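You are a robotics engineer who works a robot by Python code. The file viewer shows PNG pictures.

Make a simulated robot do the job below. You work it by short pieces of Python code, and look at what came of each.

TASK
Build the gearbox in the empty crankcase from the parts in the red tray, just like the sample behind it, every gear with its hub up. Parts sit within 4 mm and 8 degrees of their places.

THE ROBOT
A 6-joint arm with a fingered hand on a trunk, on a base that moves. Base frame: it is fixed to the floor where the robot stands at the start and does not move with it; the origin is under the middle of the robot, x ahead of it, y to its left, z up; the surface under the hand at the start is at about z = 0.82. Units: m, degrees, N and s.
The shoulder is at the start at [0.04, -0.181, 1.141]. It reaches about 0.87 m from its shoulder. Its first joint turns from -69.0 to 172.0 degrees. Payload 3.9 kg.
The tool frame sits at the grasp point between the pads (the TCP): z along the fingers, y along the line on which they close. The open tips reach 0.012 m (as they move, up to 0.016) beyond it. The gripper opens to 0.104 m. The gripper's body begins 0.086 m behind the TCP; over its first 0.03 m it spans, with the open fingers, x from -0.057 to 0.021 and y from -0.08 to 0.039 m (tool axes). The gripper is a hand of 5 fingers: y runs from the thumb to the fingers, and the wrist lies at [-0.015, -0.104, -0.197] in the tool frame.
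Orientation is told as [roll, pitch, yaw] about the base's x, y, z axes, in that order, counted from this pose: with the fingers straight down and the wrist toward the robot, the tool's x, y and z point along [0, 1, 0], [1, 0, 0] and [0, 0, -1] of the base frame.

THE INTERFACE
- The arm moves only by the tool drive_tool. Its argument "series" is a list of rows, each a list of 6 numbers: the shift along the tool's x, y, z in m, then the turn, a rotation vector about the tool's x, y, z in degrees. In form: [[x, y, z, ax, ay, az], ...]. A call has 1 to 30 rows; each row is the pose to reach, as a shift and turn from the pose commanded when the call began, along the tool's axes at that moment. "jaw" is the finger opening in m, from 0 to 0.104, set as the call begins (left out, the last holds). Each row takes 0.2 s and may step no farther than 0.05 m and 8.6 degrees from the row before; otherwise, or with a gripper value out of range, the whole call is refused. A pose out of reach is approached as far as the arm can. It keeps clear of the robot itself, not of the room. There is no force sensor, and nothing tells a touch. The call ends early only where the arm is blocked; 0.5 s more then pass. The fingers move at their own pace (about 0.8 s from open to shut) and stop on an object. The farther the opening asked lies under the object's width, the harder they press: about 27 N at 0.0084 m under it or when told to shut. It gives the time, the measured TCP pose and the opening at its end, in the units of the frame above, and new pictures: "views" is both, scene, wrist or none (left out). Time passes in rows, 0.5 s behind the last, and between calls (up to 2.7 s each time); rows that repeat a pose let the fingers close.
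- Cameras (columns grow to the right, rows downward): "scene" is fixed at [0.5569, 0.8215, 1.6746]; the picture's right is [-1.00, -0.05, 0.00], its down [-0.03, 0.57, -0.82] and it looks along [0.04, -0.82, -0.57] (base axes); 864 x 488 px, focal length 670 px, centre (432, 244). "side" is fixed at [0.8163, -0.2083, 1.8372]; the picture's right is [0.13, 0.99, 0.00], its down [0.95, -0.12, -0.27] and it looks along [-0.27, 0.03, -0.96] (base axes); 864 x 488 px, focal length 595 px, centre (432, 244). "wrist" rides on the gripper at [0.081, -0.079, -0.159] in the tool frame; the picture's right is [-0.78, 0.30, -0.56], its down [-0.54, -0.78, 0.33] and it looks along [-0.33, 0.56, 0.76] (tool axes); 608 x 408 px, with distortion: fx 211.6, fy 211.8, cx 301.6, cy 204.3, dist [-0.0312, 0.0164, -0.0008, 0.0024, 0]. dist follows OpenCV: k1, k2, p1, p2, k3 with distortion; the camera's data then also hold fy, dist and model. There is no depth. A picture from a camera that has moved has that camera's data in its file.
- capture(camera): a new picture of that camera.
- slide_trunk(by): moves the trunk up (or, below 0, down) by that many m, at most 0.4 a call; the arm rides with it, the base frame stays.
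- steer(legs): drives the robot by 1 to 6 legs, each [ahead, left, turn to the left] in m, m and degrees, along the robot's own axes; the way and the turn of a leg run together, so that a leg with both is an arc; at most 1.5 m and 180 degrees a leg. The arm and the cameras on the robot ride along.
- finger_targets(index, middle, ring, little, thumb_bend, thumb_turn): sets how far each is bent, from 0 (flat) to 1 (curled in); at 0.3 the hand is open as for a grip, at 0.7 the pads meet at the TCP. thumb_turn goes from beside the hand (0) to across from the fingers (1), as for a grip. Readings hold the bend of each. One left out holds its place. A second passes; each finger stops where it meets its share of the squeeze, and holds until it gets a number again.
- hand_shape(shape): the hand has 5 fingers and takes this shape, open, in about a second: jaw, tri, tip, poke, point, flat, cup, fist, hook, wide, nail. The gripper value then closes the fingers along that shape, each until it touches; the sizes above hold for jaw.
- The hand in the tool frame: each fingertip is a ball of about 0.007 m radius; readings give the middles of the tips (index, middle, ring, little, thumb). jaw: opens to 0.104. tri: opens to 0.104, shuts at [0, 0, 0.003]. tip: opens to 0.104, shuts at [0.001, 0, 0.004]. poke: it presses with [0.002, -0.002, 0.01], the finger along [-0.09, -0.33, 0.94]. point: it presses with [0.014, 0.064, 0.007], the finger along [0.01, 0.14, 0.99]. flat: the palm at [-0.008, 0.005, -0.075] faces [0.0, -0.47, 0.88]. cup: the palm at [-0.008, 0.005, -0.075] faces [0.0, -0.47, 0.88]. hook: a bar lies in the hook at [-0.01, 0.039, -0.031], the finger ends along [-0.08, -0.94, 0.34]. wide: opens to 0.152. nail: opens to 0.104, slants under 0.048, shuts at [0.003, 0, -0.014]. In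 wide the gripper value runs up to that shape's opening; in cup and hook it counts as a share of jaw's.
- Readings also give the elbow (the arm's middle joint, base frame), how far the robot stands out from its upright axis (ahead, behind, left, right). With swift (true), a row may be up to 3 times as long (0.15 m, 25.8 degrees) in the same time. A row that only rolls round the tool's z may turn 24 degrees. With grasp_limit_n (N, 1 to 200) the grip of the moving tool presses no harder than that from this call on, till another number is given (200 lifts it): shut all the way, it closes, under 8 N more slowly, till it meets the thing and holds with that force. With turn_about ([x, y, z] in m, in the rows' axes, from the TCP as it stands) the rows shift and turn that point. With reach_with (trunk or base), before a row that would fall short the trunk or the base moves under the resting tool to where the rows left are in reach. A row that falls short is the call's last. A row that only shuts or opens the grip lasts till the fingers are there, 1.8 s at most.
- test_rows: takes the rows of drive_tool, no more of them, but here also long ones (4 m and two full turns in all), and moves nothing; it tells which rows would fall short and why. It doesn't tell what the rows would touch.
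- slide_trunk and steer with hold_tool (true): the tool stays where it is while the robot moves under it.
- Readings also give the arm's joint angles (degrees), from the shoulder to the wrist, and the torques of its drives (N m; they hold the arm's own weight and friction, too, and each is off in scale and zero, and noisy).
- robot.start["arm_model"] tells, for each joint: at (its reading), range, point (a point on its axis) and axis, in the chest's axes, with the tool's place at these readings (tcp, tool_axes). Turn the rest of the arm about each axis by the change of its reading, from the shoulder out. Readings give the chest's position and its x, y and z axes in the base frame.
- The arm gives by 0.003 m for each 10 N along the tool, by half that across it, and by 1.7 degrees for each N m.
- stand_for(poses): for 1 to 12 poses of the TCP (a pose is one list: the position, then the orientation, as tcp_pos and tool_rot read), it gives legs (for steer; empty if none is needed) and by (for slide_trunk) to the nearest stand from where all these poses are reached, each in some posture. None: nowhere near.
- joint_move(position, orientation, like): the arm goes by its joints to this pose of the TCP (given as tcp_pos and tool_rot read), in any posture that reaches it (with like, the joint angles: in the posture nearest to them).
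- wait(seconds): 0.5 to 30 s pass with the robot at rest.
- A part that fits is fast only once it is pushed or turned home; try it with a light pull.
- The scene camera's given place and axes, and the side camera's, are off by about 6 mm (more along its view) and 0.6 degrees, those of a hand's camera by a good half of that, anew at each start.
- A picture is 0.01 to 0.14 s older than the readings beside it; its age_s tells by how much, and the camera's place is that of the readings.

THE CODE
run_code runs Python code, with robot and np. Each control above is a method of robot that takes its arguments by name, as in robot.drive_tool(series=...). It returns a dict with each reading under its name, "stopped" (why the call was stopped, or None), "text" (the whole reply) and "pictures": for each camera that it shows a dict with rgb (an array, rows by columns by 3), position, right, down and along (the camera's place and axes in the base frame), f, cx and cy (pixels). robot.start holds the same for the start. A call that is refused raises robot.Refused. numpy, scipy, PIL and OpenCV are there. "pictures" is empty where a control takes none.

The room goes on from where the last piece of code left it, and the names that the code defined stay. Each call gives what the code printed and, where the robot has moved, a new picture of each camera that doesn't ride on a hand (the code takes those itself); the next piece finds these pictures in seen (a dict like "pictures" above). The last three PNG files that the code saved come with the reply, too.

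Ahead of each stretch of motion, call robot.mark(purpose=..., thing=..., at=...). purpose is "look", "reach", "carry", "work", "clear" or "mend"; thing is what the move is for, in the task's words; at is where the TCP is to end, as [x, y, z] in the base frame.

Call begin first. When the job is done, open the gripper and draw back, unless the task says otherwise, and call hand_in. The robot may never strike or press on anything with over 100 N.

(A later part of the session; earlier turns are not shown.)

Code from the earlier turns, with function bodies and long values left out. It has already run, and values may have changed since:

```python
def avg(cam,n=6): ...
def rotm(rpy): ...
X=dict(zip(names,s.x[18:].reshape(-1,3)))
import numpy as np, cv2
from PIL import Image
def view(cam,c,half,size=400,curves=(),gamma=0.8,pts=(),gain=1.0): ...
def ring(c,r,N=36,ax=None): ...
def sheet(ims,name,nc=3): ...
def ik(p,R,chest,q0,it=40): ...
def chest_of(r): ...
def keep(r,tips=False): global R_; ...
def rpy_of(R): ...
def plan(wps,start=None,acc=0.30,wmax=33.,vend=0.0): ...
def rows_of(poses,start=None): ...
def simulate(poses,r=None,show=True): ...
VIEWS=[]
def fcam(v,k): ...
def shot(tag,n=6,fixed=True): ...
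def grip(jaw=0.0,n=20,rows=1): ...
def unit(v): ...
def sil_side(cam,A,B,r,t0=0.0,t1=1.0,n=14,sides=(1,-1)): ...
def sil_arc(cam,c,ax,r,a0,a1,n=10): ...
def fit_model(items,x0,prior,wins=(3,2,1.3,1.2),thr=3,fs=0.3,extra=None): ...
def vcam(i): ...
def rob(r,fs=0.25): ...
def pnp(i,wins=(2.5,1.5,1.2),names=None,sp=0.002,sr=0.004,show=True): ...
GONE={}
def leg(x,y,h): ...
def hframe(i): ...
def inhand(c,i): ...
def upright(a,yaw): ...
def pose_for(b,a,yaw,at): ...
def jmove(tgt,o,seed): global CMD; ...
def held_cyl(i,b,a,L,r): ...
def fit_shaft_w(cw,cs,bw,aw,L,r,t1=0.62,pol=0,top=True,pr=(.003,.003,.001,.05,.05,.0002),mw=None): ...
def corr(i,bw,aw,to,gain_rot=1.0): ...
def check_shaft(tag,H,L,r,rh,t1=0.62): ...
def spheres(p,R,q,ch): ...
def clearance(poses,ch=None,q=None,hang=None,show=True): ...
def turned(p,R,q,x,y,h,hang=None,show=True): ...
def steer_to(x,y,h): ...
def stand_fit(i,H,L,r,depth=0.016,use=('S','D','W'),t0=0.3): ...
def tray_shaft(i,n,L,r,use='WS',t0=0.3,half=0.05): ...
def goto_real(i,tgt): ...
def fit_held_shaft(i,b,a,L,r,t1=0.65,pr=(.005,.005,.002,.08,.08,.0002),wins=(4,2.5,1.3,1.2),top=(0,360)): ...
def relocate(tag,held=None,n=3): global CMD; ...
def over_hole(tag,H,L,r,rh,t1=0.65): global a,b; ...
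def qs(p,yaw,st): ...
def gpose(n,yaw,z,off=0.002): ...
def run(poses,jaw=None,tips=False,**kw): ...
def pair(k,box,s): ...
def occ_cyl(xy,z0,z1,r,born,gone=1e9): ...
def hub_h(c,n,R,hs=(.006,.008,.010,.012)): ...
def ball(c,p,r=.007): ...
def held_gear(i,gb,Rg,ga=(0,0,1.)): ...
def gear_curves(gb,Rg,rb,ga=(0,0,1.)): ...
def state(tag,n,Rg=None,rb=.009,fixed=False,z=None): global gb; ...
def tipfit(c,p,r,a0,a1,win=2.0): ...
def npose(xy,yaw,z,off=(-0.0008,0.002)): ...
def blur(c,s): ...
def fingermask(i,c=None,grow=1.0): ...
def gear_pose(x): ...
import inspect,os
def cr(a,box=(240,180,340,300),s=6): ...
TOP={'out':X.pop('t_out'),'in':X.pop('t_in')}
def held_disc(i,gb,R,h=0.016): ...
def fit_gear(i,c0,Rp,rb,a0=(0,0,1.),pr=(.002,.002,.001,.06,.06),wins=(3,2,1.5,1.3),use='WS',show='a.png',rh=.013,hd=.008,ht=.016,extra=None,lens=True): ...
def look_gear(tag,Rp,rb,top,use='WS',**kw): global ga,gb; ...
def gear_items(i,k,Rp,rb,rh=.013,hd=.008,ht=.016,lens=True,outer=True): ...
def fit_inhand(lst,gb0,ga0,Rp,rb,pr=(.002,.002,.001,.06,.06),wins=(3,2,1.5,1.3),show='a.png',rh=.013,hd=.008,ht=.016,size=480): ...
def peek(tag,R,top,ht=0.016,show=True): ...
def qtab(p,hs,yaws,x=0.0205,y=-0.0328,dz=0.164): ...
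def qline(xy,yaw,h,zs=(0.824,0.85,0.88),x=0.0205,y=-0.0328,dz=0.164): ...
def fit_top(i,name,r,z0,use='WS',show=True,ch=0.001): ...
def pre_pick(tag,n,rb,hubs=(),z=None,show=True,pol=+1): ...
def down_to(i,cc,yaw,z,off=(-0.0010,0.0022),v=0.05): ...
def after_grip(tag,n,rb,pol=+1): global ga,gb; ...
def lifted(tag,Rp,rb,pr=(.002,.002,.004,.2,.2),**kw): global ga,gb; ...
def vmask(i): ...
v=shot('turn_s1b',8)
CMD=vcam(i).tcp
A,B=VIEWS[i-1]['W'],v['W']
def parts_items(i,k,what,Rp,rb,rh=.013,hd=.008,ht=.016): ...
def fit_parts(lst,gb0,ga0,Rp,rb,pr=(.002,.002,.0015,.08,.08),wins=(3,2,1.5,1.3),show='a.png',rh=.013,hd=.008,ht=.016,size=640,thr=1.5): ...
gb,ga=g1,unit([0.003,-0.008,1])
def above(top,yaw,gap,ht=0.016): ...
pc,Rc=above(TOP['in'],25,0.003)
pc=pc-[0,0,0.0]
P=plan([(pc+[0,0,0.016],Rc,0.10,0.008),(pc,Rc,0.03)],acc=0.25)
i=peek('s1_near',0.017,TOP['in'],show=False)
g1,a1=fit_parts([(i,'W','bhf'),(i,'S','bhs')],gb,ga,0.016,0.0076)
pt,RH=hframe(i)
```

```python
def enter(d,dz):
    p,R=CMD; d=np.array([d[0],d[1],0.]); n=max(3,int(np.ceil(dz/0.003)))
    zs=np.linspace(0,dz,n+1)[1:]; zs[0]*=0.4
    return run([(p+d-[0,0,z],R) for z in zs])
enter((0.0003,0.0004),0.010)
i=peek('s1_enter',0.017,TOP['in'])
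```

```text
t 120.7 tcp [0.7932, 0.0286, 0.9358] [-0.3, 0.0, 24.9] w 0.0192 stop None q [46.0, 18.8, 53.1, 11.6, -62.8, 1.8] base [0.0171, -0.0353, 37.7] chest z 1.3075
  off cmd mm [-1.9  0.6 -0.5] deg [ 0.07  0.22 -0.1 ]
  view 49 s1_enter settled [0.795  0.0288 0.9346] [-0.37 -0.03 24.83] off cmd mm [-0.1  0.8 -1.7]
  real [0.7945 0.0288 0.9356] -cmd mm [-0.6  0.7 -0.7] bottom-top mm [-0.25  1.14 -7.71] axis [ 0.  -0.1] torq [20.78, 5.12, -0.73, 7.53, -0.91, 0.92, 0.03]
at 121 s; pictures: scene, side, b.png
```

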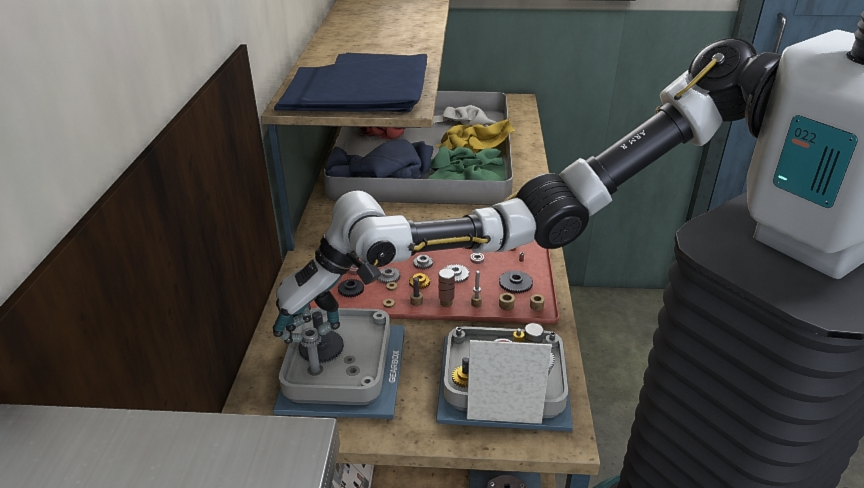

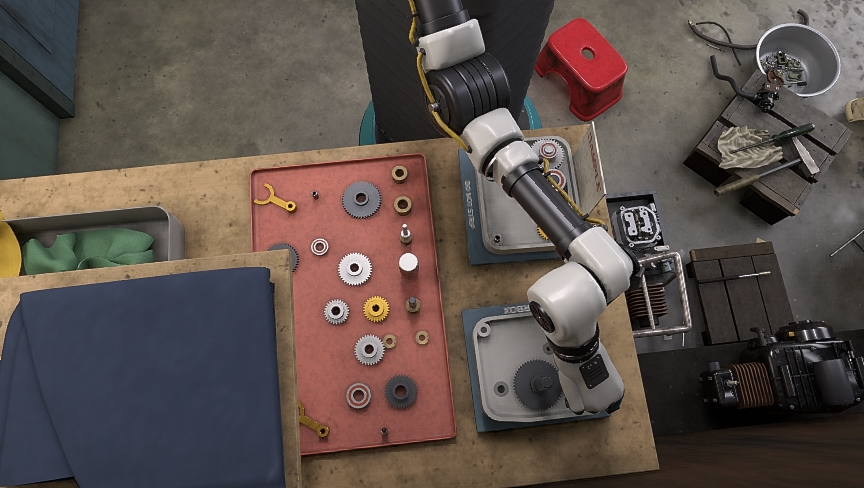

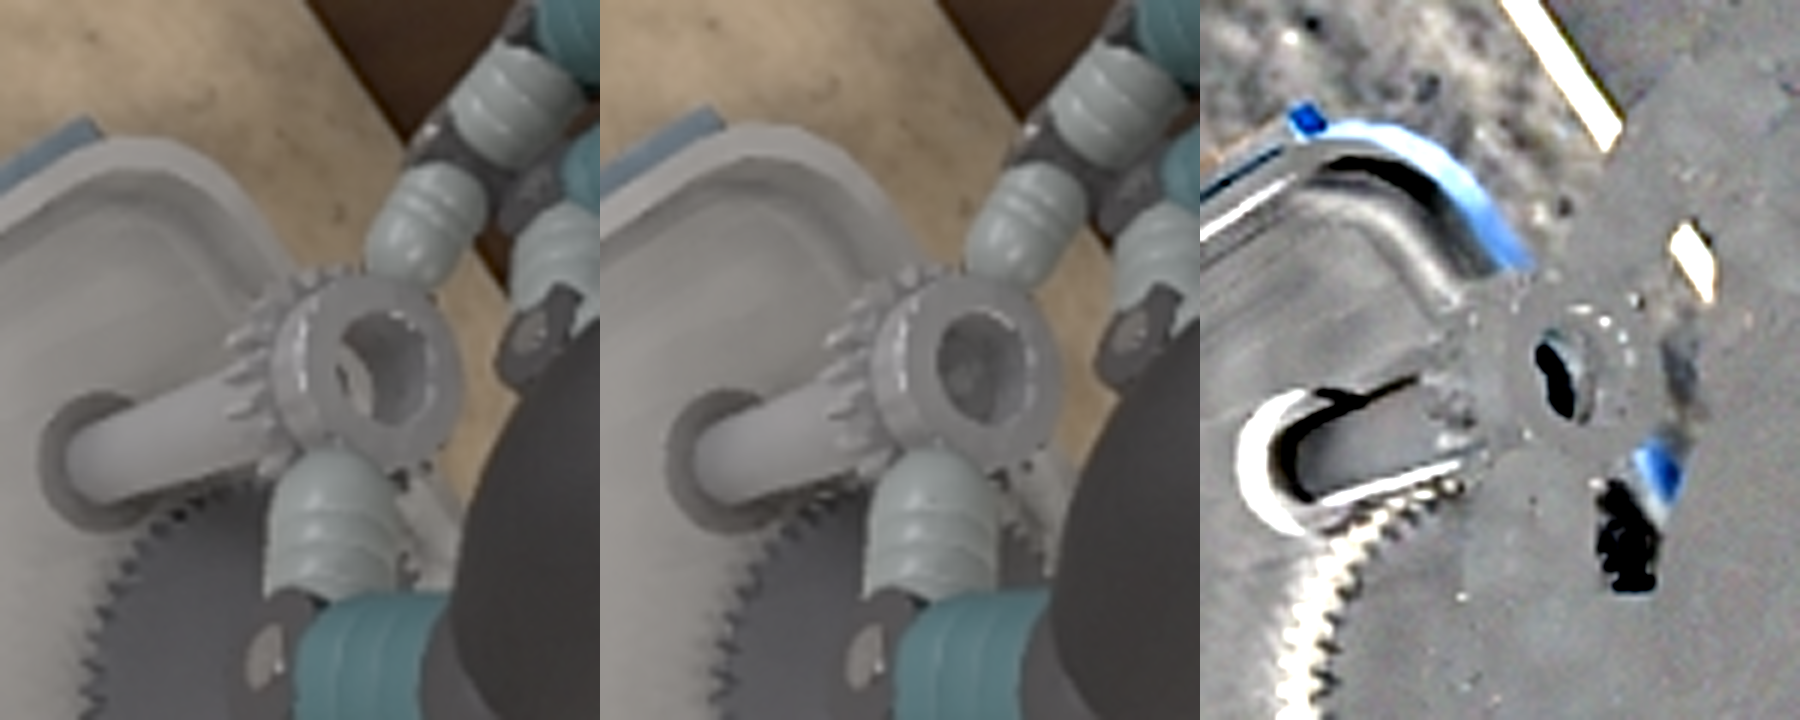

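```python
cD=fcam(VIEWS[49],'D')
print('sleeves',cD.onz(np.array([[400.,173.5],[403.,205.5]]),0.843))
p,R=CMD; pl=p+[0.0002,-0.0007,0.9157-p[2]]
for yaw in (-60,-52,-45):
    g=npose(X['d2'],yaw,0.850)
    P=plan([(pl+[0,0,0.052],25,0.10,0.015),([0.70,-0.10,0.968],-10,0.22,0.06),([0.555,-0.262,0.925],-48,0.22,0.05),(g+[0,0,0.016],yaw,0.13,0.012),(g,yaw,0.04)],start=(pl,R),acc=0.3)
    print(yaw); clearance(P); simulate(P)
    t=robot.test_rows(series=rows_of(P[:28]+[(g-[0,0,0.026],P[-1][1])])); print(t['text'][:300])
print(np.round([np.r_[a,rpy_of(b)[2]] for a,b in P],3))
```

```text
sleeves [[ 0.3959 -0.2023  0.843 ]
 [ 0.4568 -0.2039  0.843 ]]
-60
rows 21 err 0.0181 qmin [ -45.   19.   49.   -2. -100.    1.] qmax [ 47.  72. 130.  24. -59. 136.] qend [-40.  40. 126.  -2. -99. 121.] near {}
rows 21 err 0.0181 qmin [ -45.   19.   49.   -2. -100.    1.] qmax [ 47.  72. 130.  24. -59. 136.] step 23.0 elbow zmin 1.044
would fall short: row 14, 15, 16, 17 (row 14: the arm can't take that pose from this posture; short by 0.012 m and 2.0 degrees; another posture of the arm reaches the last pose; with reach_with the robot looks for a place from which the rows are in reach)
fingertips at the last pose, as now bent (ba
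-52
rows 21 err 0.0218 qmin [-51.  19.  49.  -3. -96.   1.] qmax [ 47.  70. 131.  23. -59. 136.] qend [-45.  44. 127.  -3. -93. 119.] near {}
rows 21 err 0.0218 qmin [-51.  19.  49.  -3. -96.   1.] qmax [ 47.  70. 131.  23. -59. 136.] step 22.0 elbow zmin 1.044
would fall short: row 14, 15, 16, 17, 18, 19 (row 14: the arm can't take that pose from this posture; short by 0.01 m and 1.0 degrees; another posture of the arm reaches the last pose; with reach_with the robot looks for a place from which the rows are in reach)
fingertips at the last pose, as now b
-45
rows 21 err 0.0255 qmin [-59.  19.  49.  -4. -96.   1.] qmax [ 47.  72. 132.  24. -59. 138.] qend [-50.  48. 128.  -4. -86. 119.] near {}
rows 21 err 0.0255 qmin [-59.  19.  49.  -4. -96.   1.] qmax [ 47.  72. 132.  24. -59. 138.] step 23.0 elbow zmin 1.044
would fall short: row 14, 15, 16, 17, 18, 19, 20, 21 (row 14: the arm can't take that pose from this posture; short by 0.013 m and 2.0 degrees; another posture of the arm reaches the last pose; with reach_with the robot looks for a place from which the rows are in reach)
fingertips at the last pose,
[[  0.795   0.027   0.924  25.   ]
 [  0.795   0.027   0.942  25.   ]
 [  0.794   0.026   0.962  24.508]
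 [  0.778   0.004   0.968  18.622]
 [  0.76   -0.02    0.968  12.118]
 [  0.743  -0.043   0.968   5.614]
 [  0.725  -0.067   0.968  -0.883]
 [  0.705  -0.092   0.966  -7.375]
 [  0.684  -0.117   0.962 -13.865]
 [  0.66   -0.144   0.956 -20.353]
 [  0.636  -0.172   0.949 -26.857]
 [  0.611  -0.2     0.942 -33.361]
 [  0.586  -0.227   0.934 -39.862]
 [  0.557  -0.251   0.924 -45.012]
 [  0.53   -0.264   0.913 -46.917]
 [  0.505  -0.268   0.901 -46.804]
 [  0.482  -0.271   0.891 -46.25 ]
 [  0.459  -0.274   0.88  -45.695]
 [  0.438  -0.277   0.869 -45.17 ]
 [  0.431  -0.278   0.856 -45.003]
 [  0.431  -0.278   0.85  -45.   ]]
at 121 s; pictures: scene, side
```

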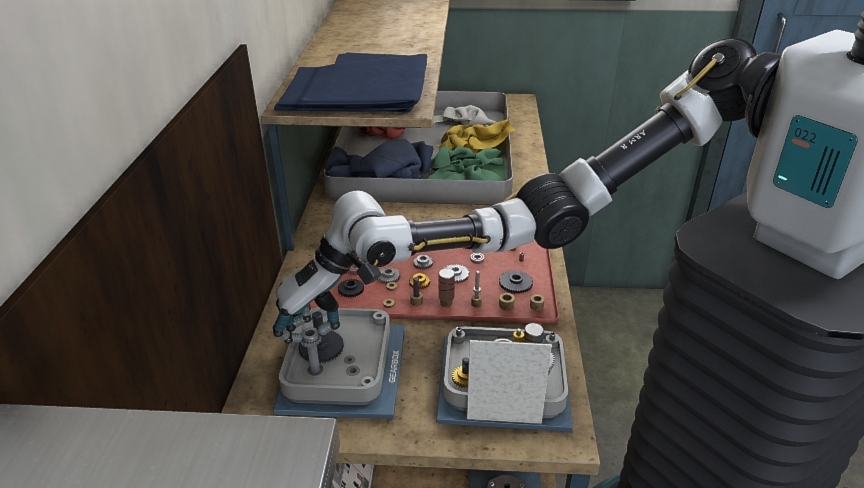

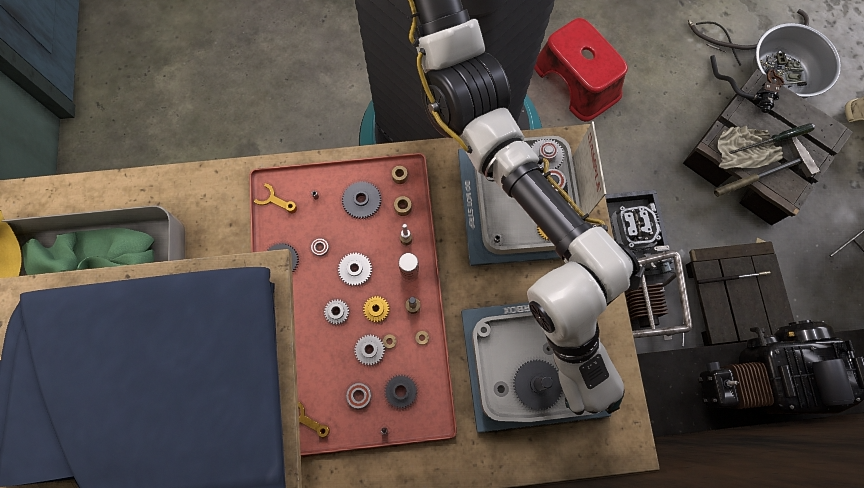

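```python
ch=chest_of(R_)
def zmax(x,y,yaw,ch,q0=None,j2max=70):
    q=np.array([-10,40,90,0,-80,95.]) if q0 is None else q0; last=None
    for z in np.arange(0.82,1.02,0.01):
        q,e,_=ik(np.array([x,y,z]),rotm(0,0,yaw),ch,q)
        if e>0.0005 or q[1]>j2max or q[0]<-58 or q[2]>139 or abs(q[4])>110: break
        last=z
    return last
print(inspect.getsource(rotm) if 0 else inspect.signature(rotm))
for yaw in (-45,-60,-70):
    print('yaw',yaw)
    for y in (-0.14,-0.18,-0.22,-0.26,-0.30):
        print('  y',y,[ (lambda z:'  - ' if z is None else '%.2f'%z)(zmax(x,y,yaw,ch)) for x in (0.43,0.47,0.51,0.55,0.59,0.63,0.67)])
```

```text
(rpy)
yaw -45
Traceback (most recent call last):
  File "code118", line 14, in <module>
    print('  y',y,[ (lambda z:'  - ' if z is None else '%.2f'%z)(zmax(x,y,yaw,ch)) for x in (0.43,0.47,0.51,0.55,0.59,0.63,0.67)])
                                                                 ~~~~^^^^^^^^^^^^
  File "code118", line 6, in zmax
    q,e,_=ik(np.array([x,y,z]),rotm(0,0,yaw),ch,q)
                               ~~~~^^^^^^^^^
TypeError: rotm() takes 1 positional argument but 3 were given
at 121 s; pictures: none, as the robot has not moved
```

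```python
def zmax(x,y,yaw,ch,q0=None,j2max=68):
    q=np.array([-10,40,90,0,-80,95.]) if q0 is None else q0; last=None
    for z in np.arange(0.82,1.0,0.01):
        q,e,_=ik(np.array([x,y,z]),rotm([0,0,yaw]),ch,q)
        if e>0.0005 or q[1]>j2max or q[0]<-58 or q[2]>139 or abs(q[4])>110: break
        last=z
    return last
for yaw in (-45,-60,-70):
    print('yaw',yaw)
    for y in (-0.14,-0.18,-0.22,-0.26,-0.30):
        print('  y',y,[ (lambda z:'  - ' if z is None else '%.2f'%z)(zmax(x,y,yaw,ch)) for x in (0.43,0.47,0.51,0.55,0.59,0.63,0.67)])
```

```text
yaw -45
  y -0.14 ['0.93', '0.92', '0.92', '0.93', '0.95', '0.97', '1.00']
  y -0.18 ['0.92', '0.92', '0.92', '0.93', '0.95', '0.98', '1.00']
  y -0.22 ['0.92', '0.94', '0.94', '0.96', '0.99', '1.00', '1.00']
  y -0.26 ['0.88', '0.88', '0.88', '0.90', '0.92', '0.96', '1.00']
  y -0.3 ['0.84', '0.84', '0.85', '0.86', '0.87', '0.90', '0.95']
yaw -60
  y -0.14 ['0.88', '0.87', '0.87', '0.88', '0.90', '0.93', '0.96']
  y -0.18 ['0.87', '0.87', '0.87', '0.88', '0.90', '0.93', '0.96']
  y -0.22 ['0.87', '0.87', '0.88', '0.89', '0.91', '0.94', '0.97']
  y -0.26 ['0.91', '0.90', '0.91', '0.93', '0.96', '0.98', '0.99']
  y -0.3 ['0.86', '0.86', '0.87', '0.88', '0.91', '0.94', '1.00']
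yaw -70
  y -0.14 ['0.84', '0.84', '0.84', '0.85', '0.87', '0.90', '0.93']
  y -0.18 ['0.84', '0.83', '0.84', '0.85', '0.87', '0.90', '0.93']
  y -0.22 ['0.84', '0.84', '0.85', '0.86', '0.88', '0.90', '0.94']
  y -0.26 ['0.85', '0.86', '0.87', '0.88', '0.90', '0.92', '0.95']
  y -0.3 ['0.86', '0.87', '0.88', '0.90', '0.93', '0.98', '0.99']
at 121 s; pictures: none, as the robot has not moved
```

```python
p,R=CMD
run(plan([(pl,R,0.04)]))
robot.mark(purpose='clear',thing='smallest bright gear',at=[0.745,-0.03,0.972])
p,R=CMD
P=plan([(p+[0,0,0.054],R,0.10,0.014),([0.745,-0.03,0.972],-5,0.12)],acc=0.3)
run([(p,R)]*2+P,jaw=0.037,tips=True)
def after_place(tag,rings,cc,half=0.07):
    v=shot(tag,8); i=len(VIEWS)-1; pnp(i)
    sheet([view(k,cc,half,640,rings,gain=1.2) for k in (vcam(i),fcam(v,'S'))],'a.png',2); return i
GONE['h_in']=50
occ_cyl(TOP['in'],0.865,0.882,0.019,50)
cc=np.r_[X['h_in'][:2],0.8653+0.016]
i=after_place('after_s1',[ring(cc,.013),ring(cc-[0,0,.008],.0175,40),ring(TOP['out'],.009,20),ring(TOP['in'],.0075,20)],cc+[0,-0.01,0.015],0.06)
```

```text
t 121.6 tcp [0.7959, 0.0274, 0.9168] [-0.3, 0.0, 24.9] w 0.0191 stop None q [46.4, 18.5, 48.7, 11.8, -58.9, 1.0] base [0.0171, -0.0353, 37.7] chest z 1.3075
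  off cmd mm [0.6 0.1 1.1] deg [ 0.07  0.22 -0.1 ]
t 124.9 tcp [0.7448, -0.0305, 0.9721] [0.3, -0.3, -4.7] w 0.0369 stop None q [33.0, 20.0, 78.6, -4.3, -81.6, 35.9] base [0.0171, -0.0353, 37.7] chest z 1.3075
bend [0.66, 0.93, 0.95, 0.96, 0.45, 1.0] tips [[0.0024, 0.0267, -0.0133], [-0.0086, -0.0023, -0.0469], [-0.0249, -0.0072, -0.0555], [-0.0355, -0.0073, -0.0623], [0.0023, -0.0277, -0.0148]]
  off cmd mm [-0.2 -0.5  0.1] deg [ 0.27 -0.32  0.3 ]
  view 50 after_s1 settled [ 0.7443 -0.0307  0.9705] [ 0.24 -0.2  -4.85] off cmd mm [-0.7 -0.7 -1.5]
  pnp 50 mm [0.39 0.39 0.58] deg [0.01 0.02 0.  ] sd [0.18 0.1  0.21] {'h_kick': (27, 0.07), 'h_rod': (32, 0.06), 'h_drum': (32, 0.08), 'h_dA': (25, 0.07), 'h_dB': (32, 0.08), 's2': (29, 0.04), 'gold': (32, 0.09), 'ringA': (32, 0.07), 'ringB': (32, 0.1), 's3b': (32, 0.19)}
at 125 s; pictures: scene, side, a.png
```

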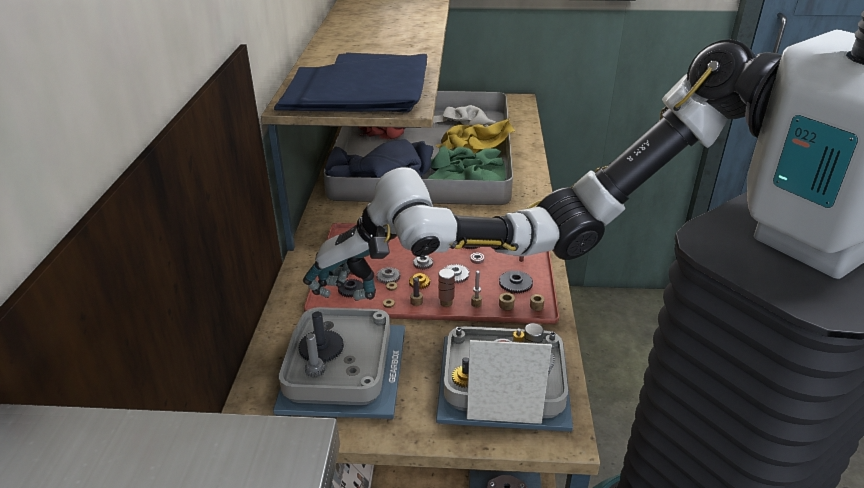

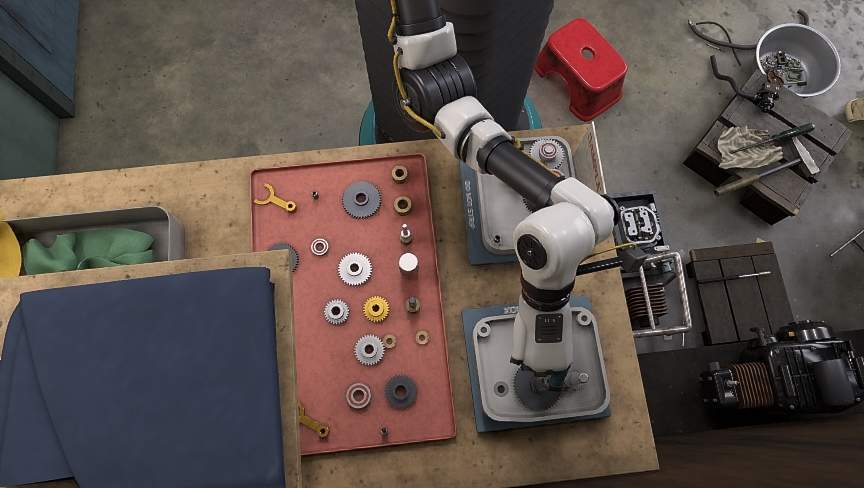

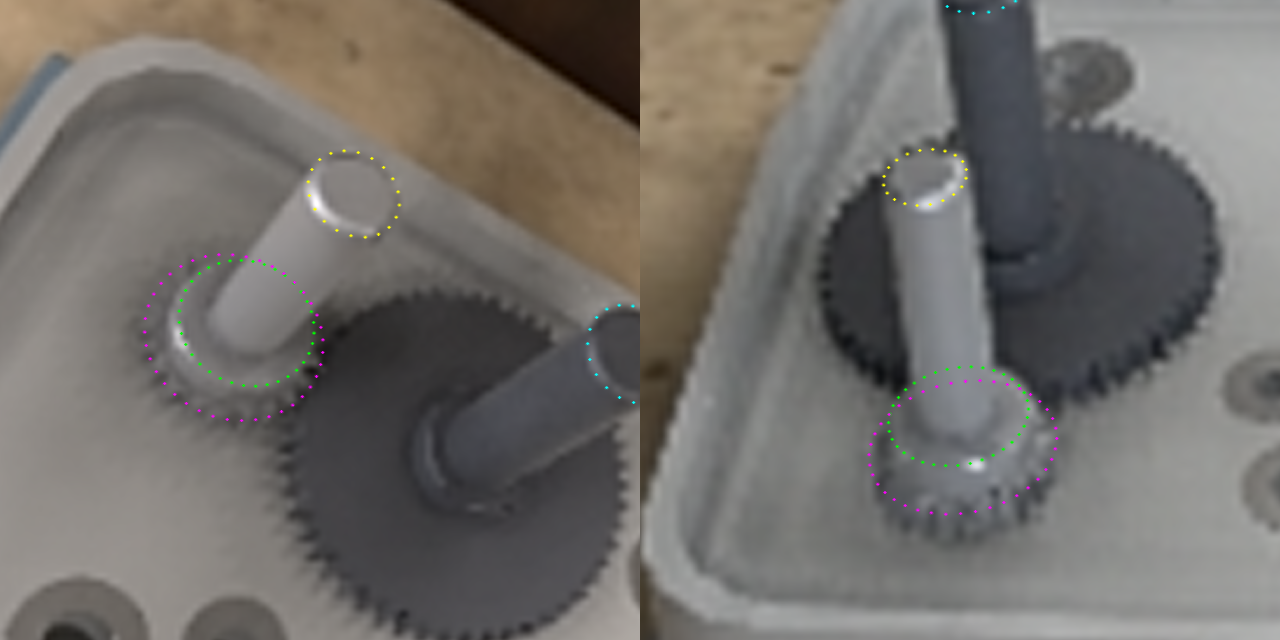

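```python
robot.mark(purpose='reach',thing='second dark gear',at=[0.431,-0.278,0.825])
steer_to(0.0205,-0.0328,26)
i=relocate('turn_d2',n=6)
yaw=-35; g=npose(X['d2'],yaw,0.848)
P=plan([([0.575,-0.272,0.94],-30,0.2,0.07),(g+[0,0,0.018],yaw,0.15,0.012),(g,yaw,0.04)],acc=0.3)
clearance(P); simulate(P); t=robot.test_rows(series=rows_of(P[:29]+[(g-[0,0,0.026],P[-1][1])])); print(t['text'])
print(np.round([p for p,R in P],3))
```

```text
t 126.3 tcp [0.7323, -0.1739, 0.9718] [0.1, -0.1, -16.8] w 0.0369 stop None q [33.2, 19.9, 78.4, -4.7, -81.8, 36.2] base [0.0193, -0.0297, 26.3] chest z 1.3081
  view 51 turn_d2 settled [ 0.734  -0.1743  0.9709] [  0.14  -0.08 -16.87] off cmd mm [ 1.7 -0.4 -0.9]
  located [ 0.7329 -0.1738  0.9709] [  0.12   0.03 -16.83]
rows 14 err 0.0 qmin [-32.  20.  79. -13. -91.  37.] qmax [ 32.  41. 126.   5. -80.  81.] qend [-32.  28. 123. -13. -80.  80.] near {'table': (0.038, 13, 3)}
rows 14 err 0.0 qmin [-32.  20.  79. -13. -91.  37.] qmax [ 32.  41. 126.   5. -80.  81.] step 8.0 elbow zmin 1.033
every row is in reach
fingertips at the last pose, as now bent (base frame): [[0.454, -0.292, 0.835], [0.424, -0.285, 0.869], [0.411, -0.295, 0.878], [0.404, -0.304, 0.884], [0.411, -0.262, 0.837]]
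[[ 0.727 -0.178  0.97 ]
 [ 0.711 -0.187  0.967]
 [ 0.686 -0.203  0.962]
 [ 0.654 -0.223  0.956]
 [ 0.622 -0.242  0.949]
 [ 0.59  -0.258  0.94 ]
 [ 0.56  -0.268  0.93 ]
 [ 0.532 -0.273  0.917]
 [ 0.505 -0.275  0.904]
 [ 0.48  -0.276  0.891]
 [ 0.454 -0.277  0.878]
 [ 0.434 -0.278  0.866]
 [ 0.431 -0.278  0.854]
 [ 0.431 -0.278  0.848]]
at 126 s; pictures: scene, side
```

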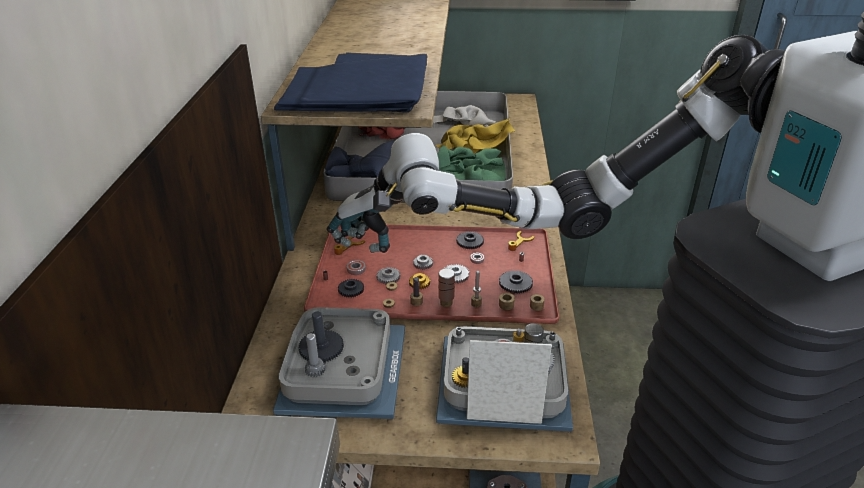

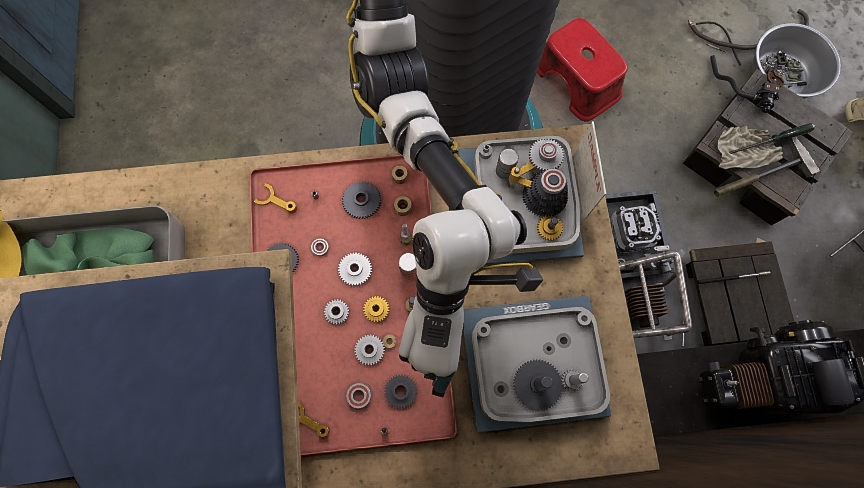

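```python
run(P)
i,cc=pre_pick('pre_d2','d2',0.0092,[(0.013,0),(0.0355,0.008)])
```

```text
t 130.0 tcp [0.4293, -0.2775, 0.8475] [0.4, -0.1, -34.9] w 0.0369 stop None q [-31.8, 27.8, 123.9, -13.3, -80.5, 80.0] base [0.0193, -0.0298, 26.3] chest z 1.3081
  off cmd mm [-1.7  0.7 -0.5] deg [ 0.27 -0.31  0.1 ]
  view 52 pre_d2 settled [ 0.4294 -0.2775  0.8471] [  0.39   0.01 -34.94] off cmd mm [-1.5  0.7 -0.9]
  pnp 52 mm [0.34 0.41 0.48] deg [-0.07  0.07 -0.05] sd [0.11 0.26 0.38] {'d2': (30, 0.1), 's2': (30, 0.23), 's4': (32, 0.11), 'gold': (32, 0.16), 'ringA': (17, 0.09), 'ringB': (28, 0.09), 's3b': (30, 0.21)}
  real [ 0.4298 -0.2771  0.8476] -cmd [-1.2  1.1 -0.4] part [ 0.4315 -0.2762  0.8386] vs X mm [ 0.05 -0.02  0.  ] r 0.0093 [(40, 0.08)] in hand [ 0.9  1.7 -9. ]
at 130 s; pictures: scene, side, a.png
```

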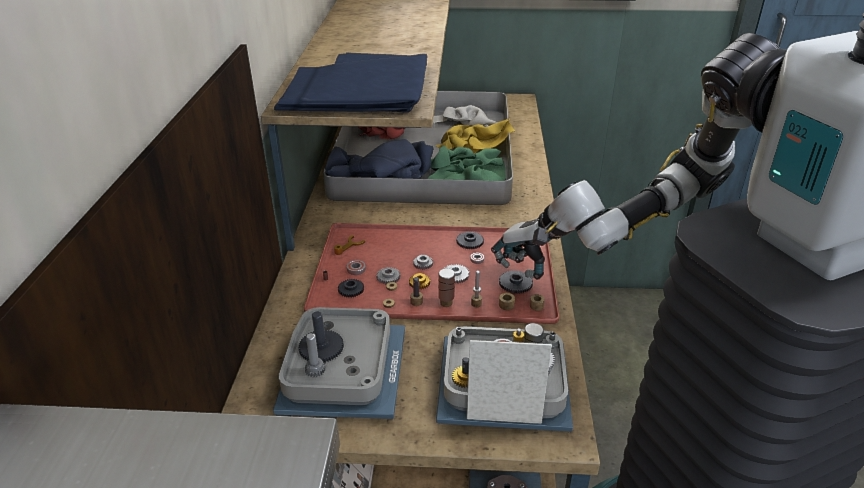

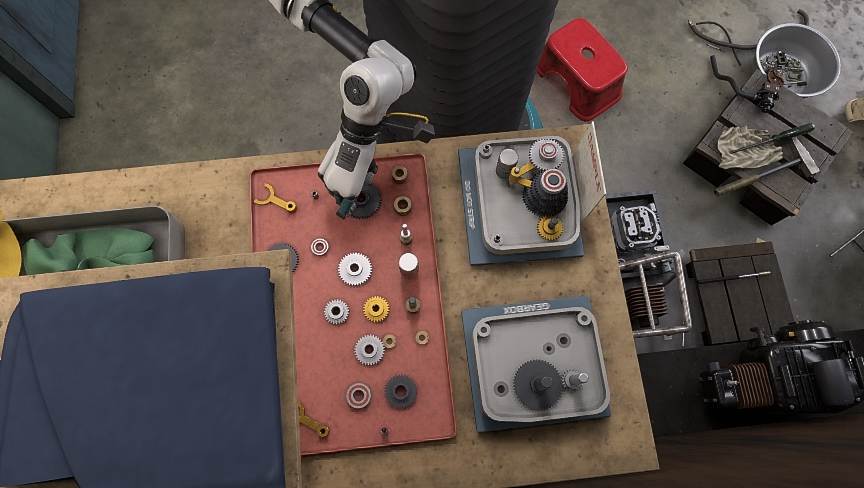

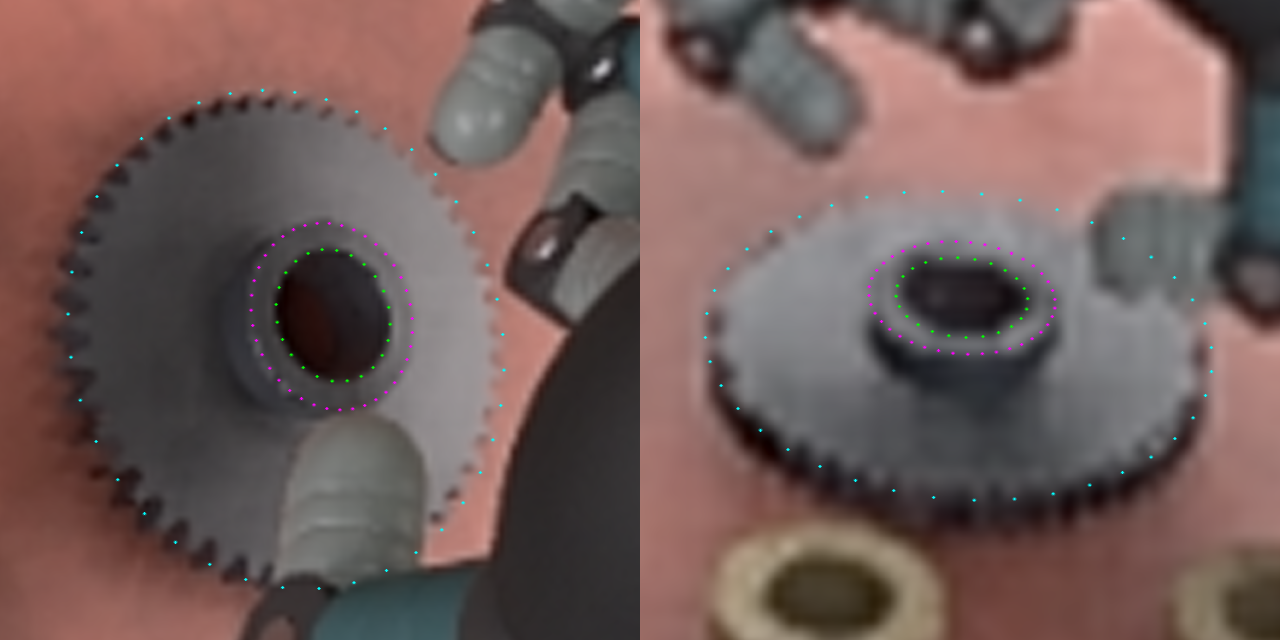

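```python
run(down_to(i,cc,yaw,0.8245,off=(-0.001,0.0025)))
grip(0.0,30)
i,cc=after_grip('grip_d2','d2',0.0092)
robot.mark(purpose='carry',thing='second dark gear',at=[0.791,-0.028,0.915])
p,R=CMD
run([(p+[0,0,dz],R) for dz in (0.003,0.007,0.012,0.017,0.022)],tips=True)
i=lifted('lift_d2',0.034,0.0091,pr=(.003,.003,.005,.1,.1),wins=(4,3,2,1.5,1.3))
```

```text
t 131.2 tcp [0.4314, -0.2815, 0.8252] [0.4, -0.2, -34.9] w 0.037 stop None q [-30.9, 25.6, 119.2, -15.0, -76.3, 79.6] base [0.0193, -0.0298, 26.3] chest z 1.3081
  off cmd mm [-0.7 -1.6  0.3] deg [ 0.21 -0.39  0.1 ]
t 131.9 tcp [0.4312, -0.2812, 0.8247] [0.4, -0.1, -34.9] w 0.0292 stop None q [-30.9, 25.5, 119.1, -15.0, -76.2, 79.5] base [0.0193, -0.0297, 26.3] chest z 1.3081
bend [0.72, 0.93, 0.95, 0.96, 0.47, 1.0] tips [[0.0032, 0.0184, -0.0145], [-0.0086, -0.0023, -0.0469], [-0.0249, -0.0072, -0.0555], [-0.0355, -0.0073, -0.0623], [0.0021, -0.0256, -0.0145]]
  view 53 grip_d2 settled [ 0.4325 -0.2806  0.8232] [  0.45  -0.1  -34.97] off cmd mm [ 0.4 -0.6 -1.7]
  real [ 0.4322 -0.2799  0.8237] -cmd [ 0.1  0.  -1.2] moved [0.1 0.2 0. ] [(30, 0.34)] in hand [-2.8  2.9 14.9] tips z [0.8383 0.8382] radial [0.0212 0.0228] torq [1.46, 6.17, -0.54, 5.93, -1.16, 0.22, 0.06]
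t 133.2 tcp [0.4308, -0.2788, 0.8468] [0.5, -0.2, -34.8] w 0.0168 stop None q [-31.9, 28.4, 123.5, -12.9, -80.1, 80.5] base [0.0193, -0.0297, 26.3] chest z 1.3081
bend [0.73, 0.99, 1.0, 1.0, 0.5, 1.0] tips [[0.003, 0.0156, -0.0126], [-0.0078, -0.0027, -0.0559], [-0.0253, -0.007, -0.0626], [-0.0361, -0.0075, -0.0681], [0.0038, -0.0208, -0.0133]]
  off cmd mm [-1.3  1.1 -0.1] deg [ 0.3  -0.45  0.2 ]
  view 54 lift_d2 settled [ 0.432  -0.2804  0.8469] [  0.32  -0.07 -34.86] off cmd mm [-0.1 -0.5  0. ]
  in hand mm [-2.42  3.75 13.4 ] tilt [ 2.96 -4.36] dR [ 0.61 -0.11  0.44] sd [0.4  0.41 0.78] [0.66 0.59]
  real [ 0.4322 -0.2799  0.8454] -cmd [ 0.1  0.  -1.5] hub top [ 0.4323 -0.2754  0.8588] torq [1.99, 6.72, -0.77, 6.96, -1.59, 0.2, 0.08]
at 133 s; pictures: scene, side, b.png, a.png
```

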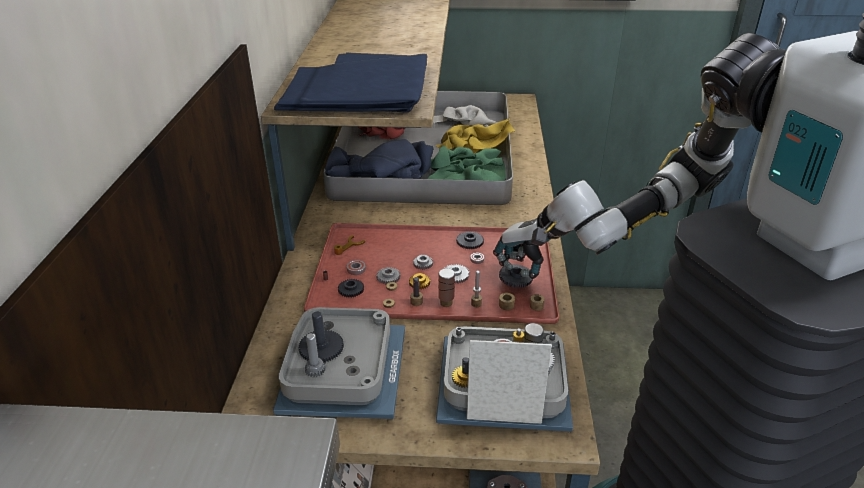

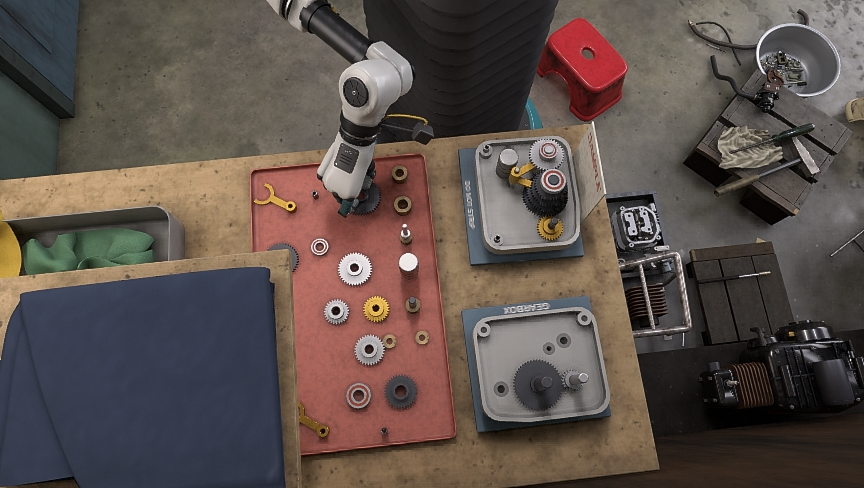

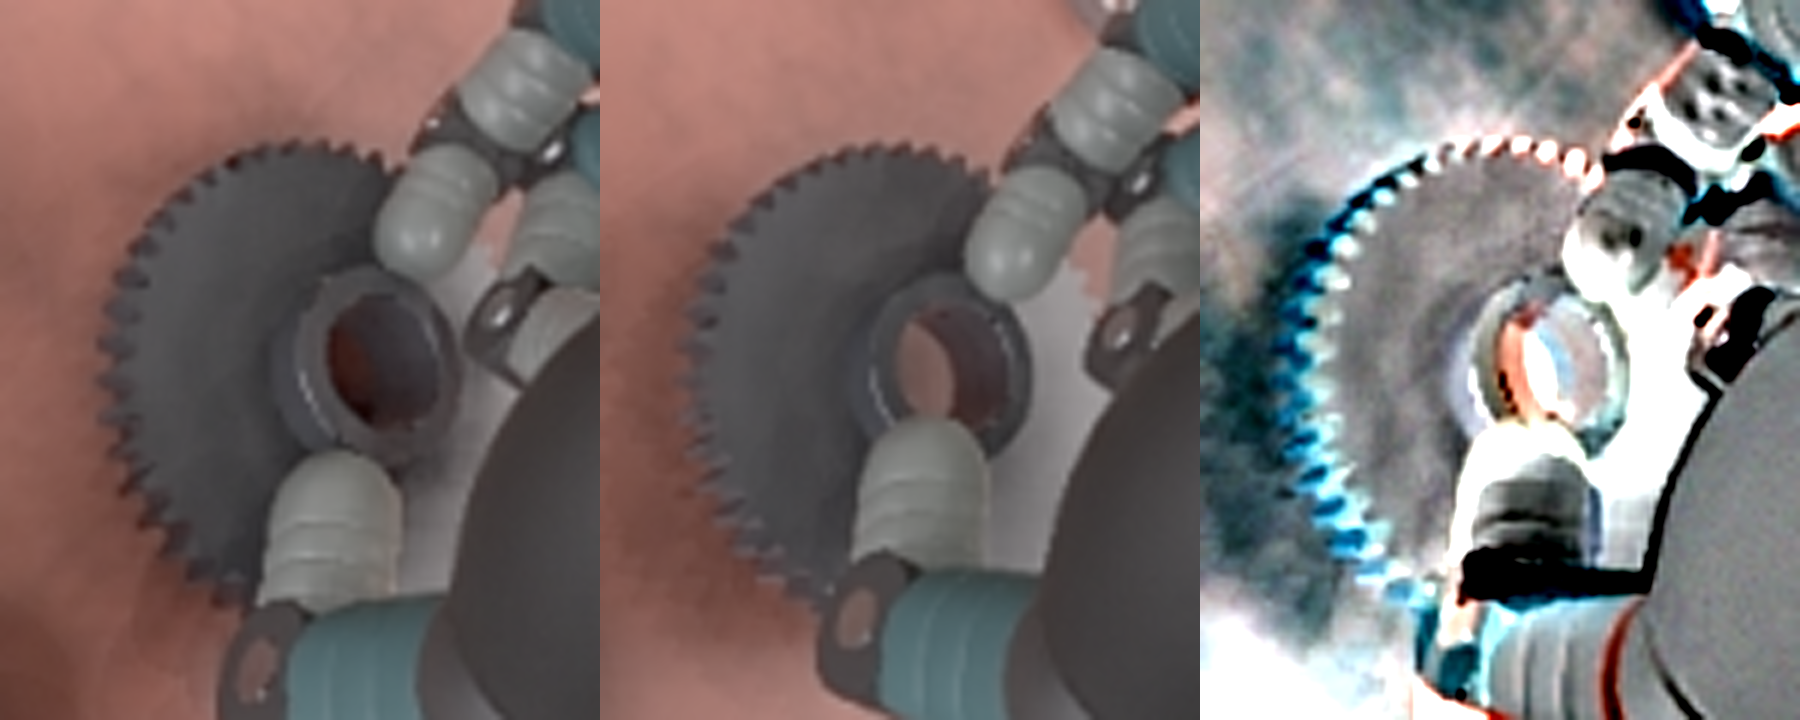

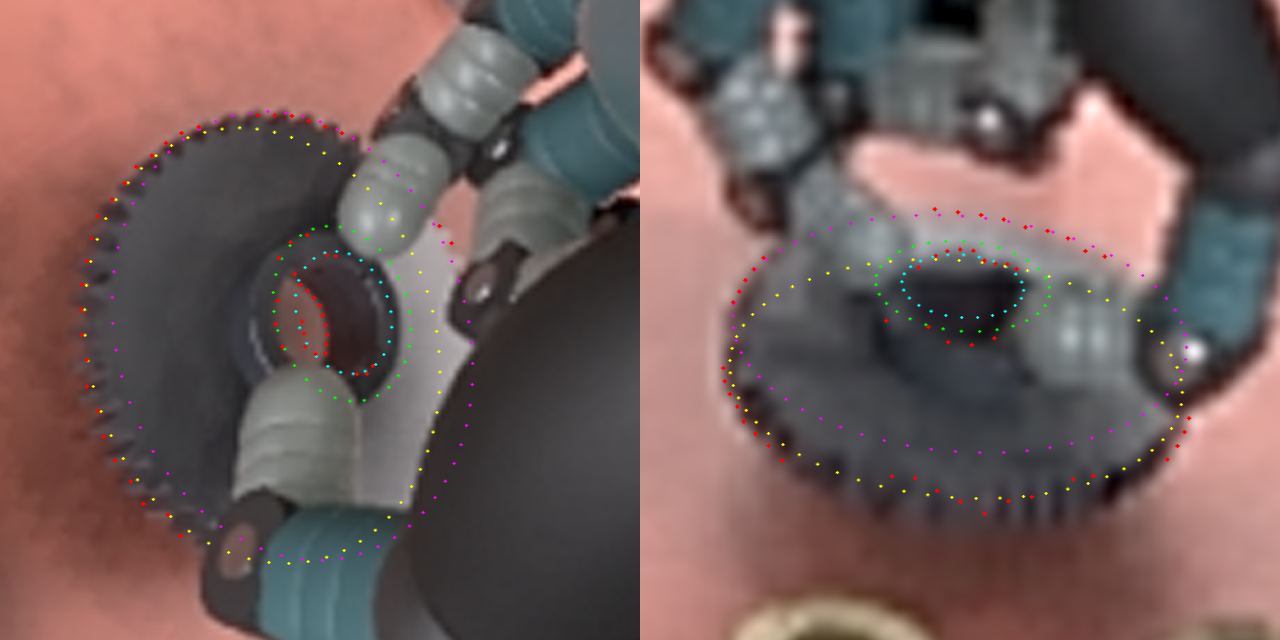

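```python
VIEWS[i]['S']=avg('scene',10)
gb,ga=fit_inhand([(i,'W',1),(i,'S',0)],np.array([-0.002,0.0036,0.008]),unit([0,0.02,1]),0.034,0.0091,pr=(.002,.002,.002,.1,.1),size=640)
g1,a1=fit_parts([(i,'W','olhf'),(i,'S','ob')],gb,ga,0.034,0.0091,show='b.png')
```

```text
in hand mm [-3.17  4.09 10.16] tilt [-4.01 -0.09] dR [-0.11 -0.06 -0.11] sd [0.4  0.38 0.76] [0.65 0.59]
  in hand mm [-3.86  4.82 12.06] tilt [-3.05 -0.77] dR [-0.44  0.1   0.38] sd [0.26 0.27 0.48] [0.62 0.64] [(9, 0.37), (15, 0.51), (6, 0.13), (7, 0.45), (8, 0.18), (10, 0.07), (14, 0.49), (30, 0.36), (23, 0.59)]
at 133 s; pictures: a.png, b.png
```

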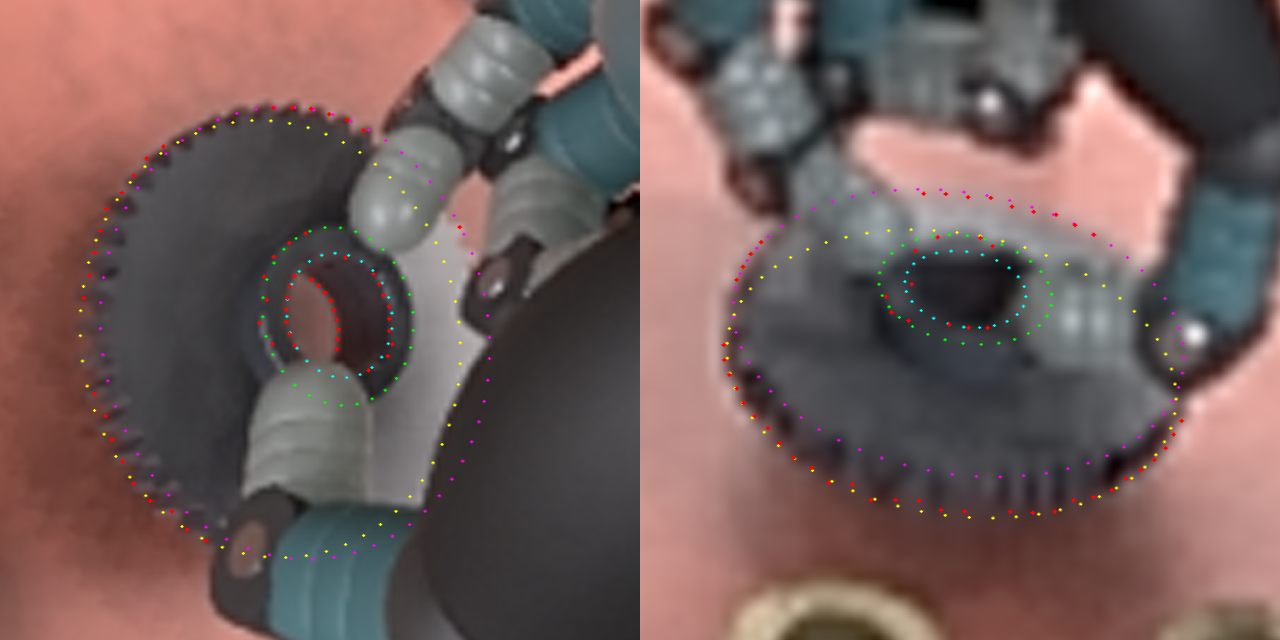

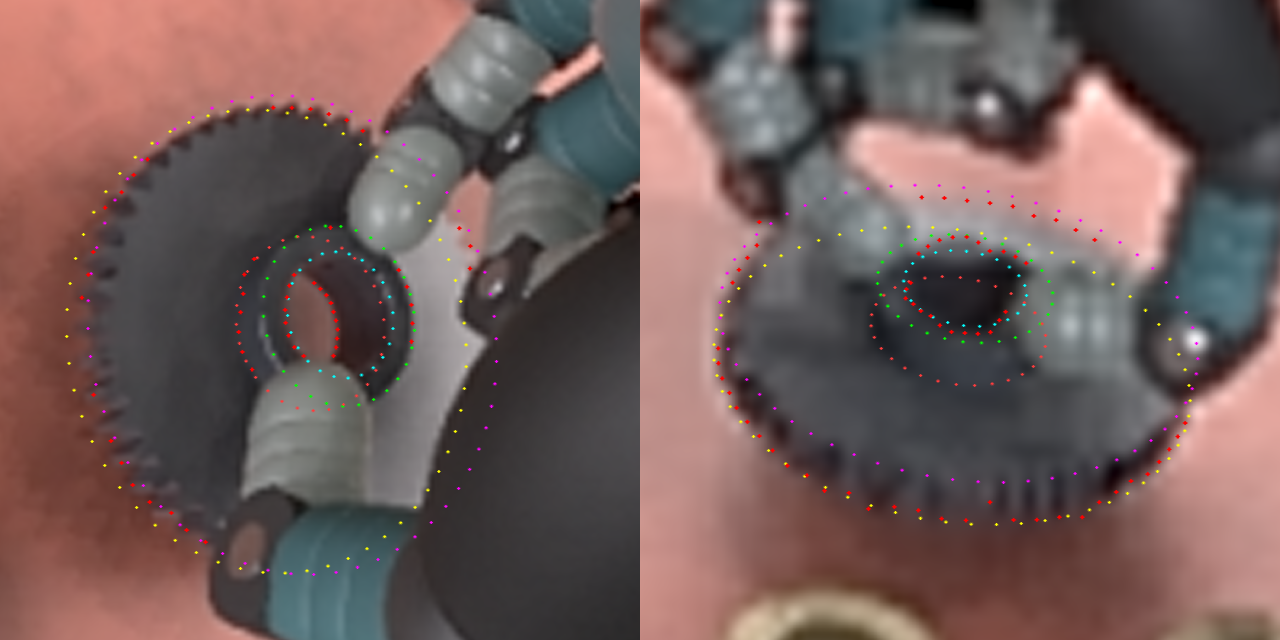

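```python
gb=np.array([-0.0024,0.0038,0.0088]); ga=unit([-0.03,0.01,1])
p,R=CMD
P=plan([(p+[0.003,-0.002,0.025],yaw,0.07,0.012),([0.575,-0.283,0.935],-30,0.15,0.07),([0.735,-0.215,0.977],-10,0.15)],acc=0.18)
q=clearance(P,hang=(0,0.036)); pp,RR,ch=turned(P[-1][0],P[-1][1],q,0.0205,-0.0328,38.5,hang=(0,0.036))
t=robot.test_rows(series=rows_of(P[:30])); print(t['text'][:100]); assert 'every row' in t['text']
run(P,tips=True)
steer_to(0.0205,-0.0328,38.5)
def turned_look(tag,R):
    global CMD
    v=shot(tag,8); i=len(VIEWS)-1; v['held']=held_disc(i,gb,R+0.004); pnp(i,wins=(4,2.5,1.5,1.2)); CMD=vcam(i).tcp; print(R_['fingertips']); v['S']=avg('scene',8)
    A,B=VIEWS[i-1]['W'],v['W']
    Image.fromarray(np.clip(np.hstack([cr(A),cr(B)]),0,255).astype(np.uint8)).save('b.png'); return i
i=turned_look('turn_d2b',0.036)
g1,a1=fit_parts([(i,'W','olhf'),(i,'S','ob')],gb,ga,0.034,0.0091)
```

```text
rows 16 err 0.0 qmin [-32.  27.  80. -12. -88.  29.] qmax [ 31.  43. 127.   7. -79.  83.] qend [ 31.  27.  80.   7. -79.  29.] near {}
turn -> [ 0.759 -0.063  0.977] [-0.   0.   2.2] near {}
every row is in reach
fingertips at the last pose, as now bent (base frame): [[0.75, -0.215, 0.992],
t 136.9 tcp [0.7362, -0.2138, 0.9766] [0.2, -0.1, -10.4] w 0.0157 stop None q [30.6, 27.5, 80.9, 6.3, -79.7, 30.1] base [0.0193, -0.0297, 26.3] chest z 1.3086
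bend [0.72, 1.0, 1.0, 1.0, 0.5, 1.0] tips [[0.0027, 0.0152, -0.0124], [-0.0084, -0.0019, -0.0597], [-0.0245, -0.0036, -0.0652], [-0.0368, -0.0056, -0.0713], [0.0006, -0.0196, -0.0132]]
  off cmd mm [ 1.2  1.2 -0.4] deg [ 0.18 -0.13 -0.4 ]
t 138.5 tcp [0.7612, -0.0577, 0.9776] [0.2, 0.0, 2.7] w 0.0157 stop None q [30.7, 27.6, 80.8, 6.8, -79.6, 29.6] base [0.0241, -0.0338, 38.9] chest z 1.3084
  view 55 turn_d2b settled [ 0.762  -0.0569  0.9763] [ 0.14 -0.04  2.72] off cmd mm [ 0.8  0.8 -1.3]
  pnp 55 mm [-0.65 -0.61  0.13] deg [-0.01  0.03 -0.08] sd [0.22 0.12 0.22] {'h_rod': (32, 0.07), 'h_drum': (32, 0.07), 'h_dA': (32, 0.17), 'h_dB': (32, 0.17), 'd4': (12, 0.15), 'ringA': (32, 0.08), 'ringB': (32, 0.07), 'bL': (32, 0.13), 's3b': (32, 0.15)}
[[0.0027, 0.0152, -0.0124], [-0.0084, -0.0019, -0.0597], [-0.0245, -0.0036, -0.0652], [-0.0368, -0.0056, -0.0713], [0.0006, -0.0196, -0.0132]]
  in hand mm [-2.39  2.4   9.04] tilt [-3.4  -0.42] dR [-0.02  0.03 -0.05] sd [0.17 0.21 0.31] [0.59 0.62] [(9, 0.62), (13, 0.64), (5, 0.27), (9, 0.16), (8, 0.11), (10, 0.14), (14, 0.47), (28, 0.34), (26, 0.19)]
at 138 s; pictures: scene, side, b.png, a.png
```

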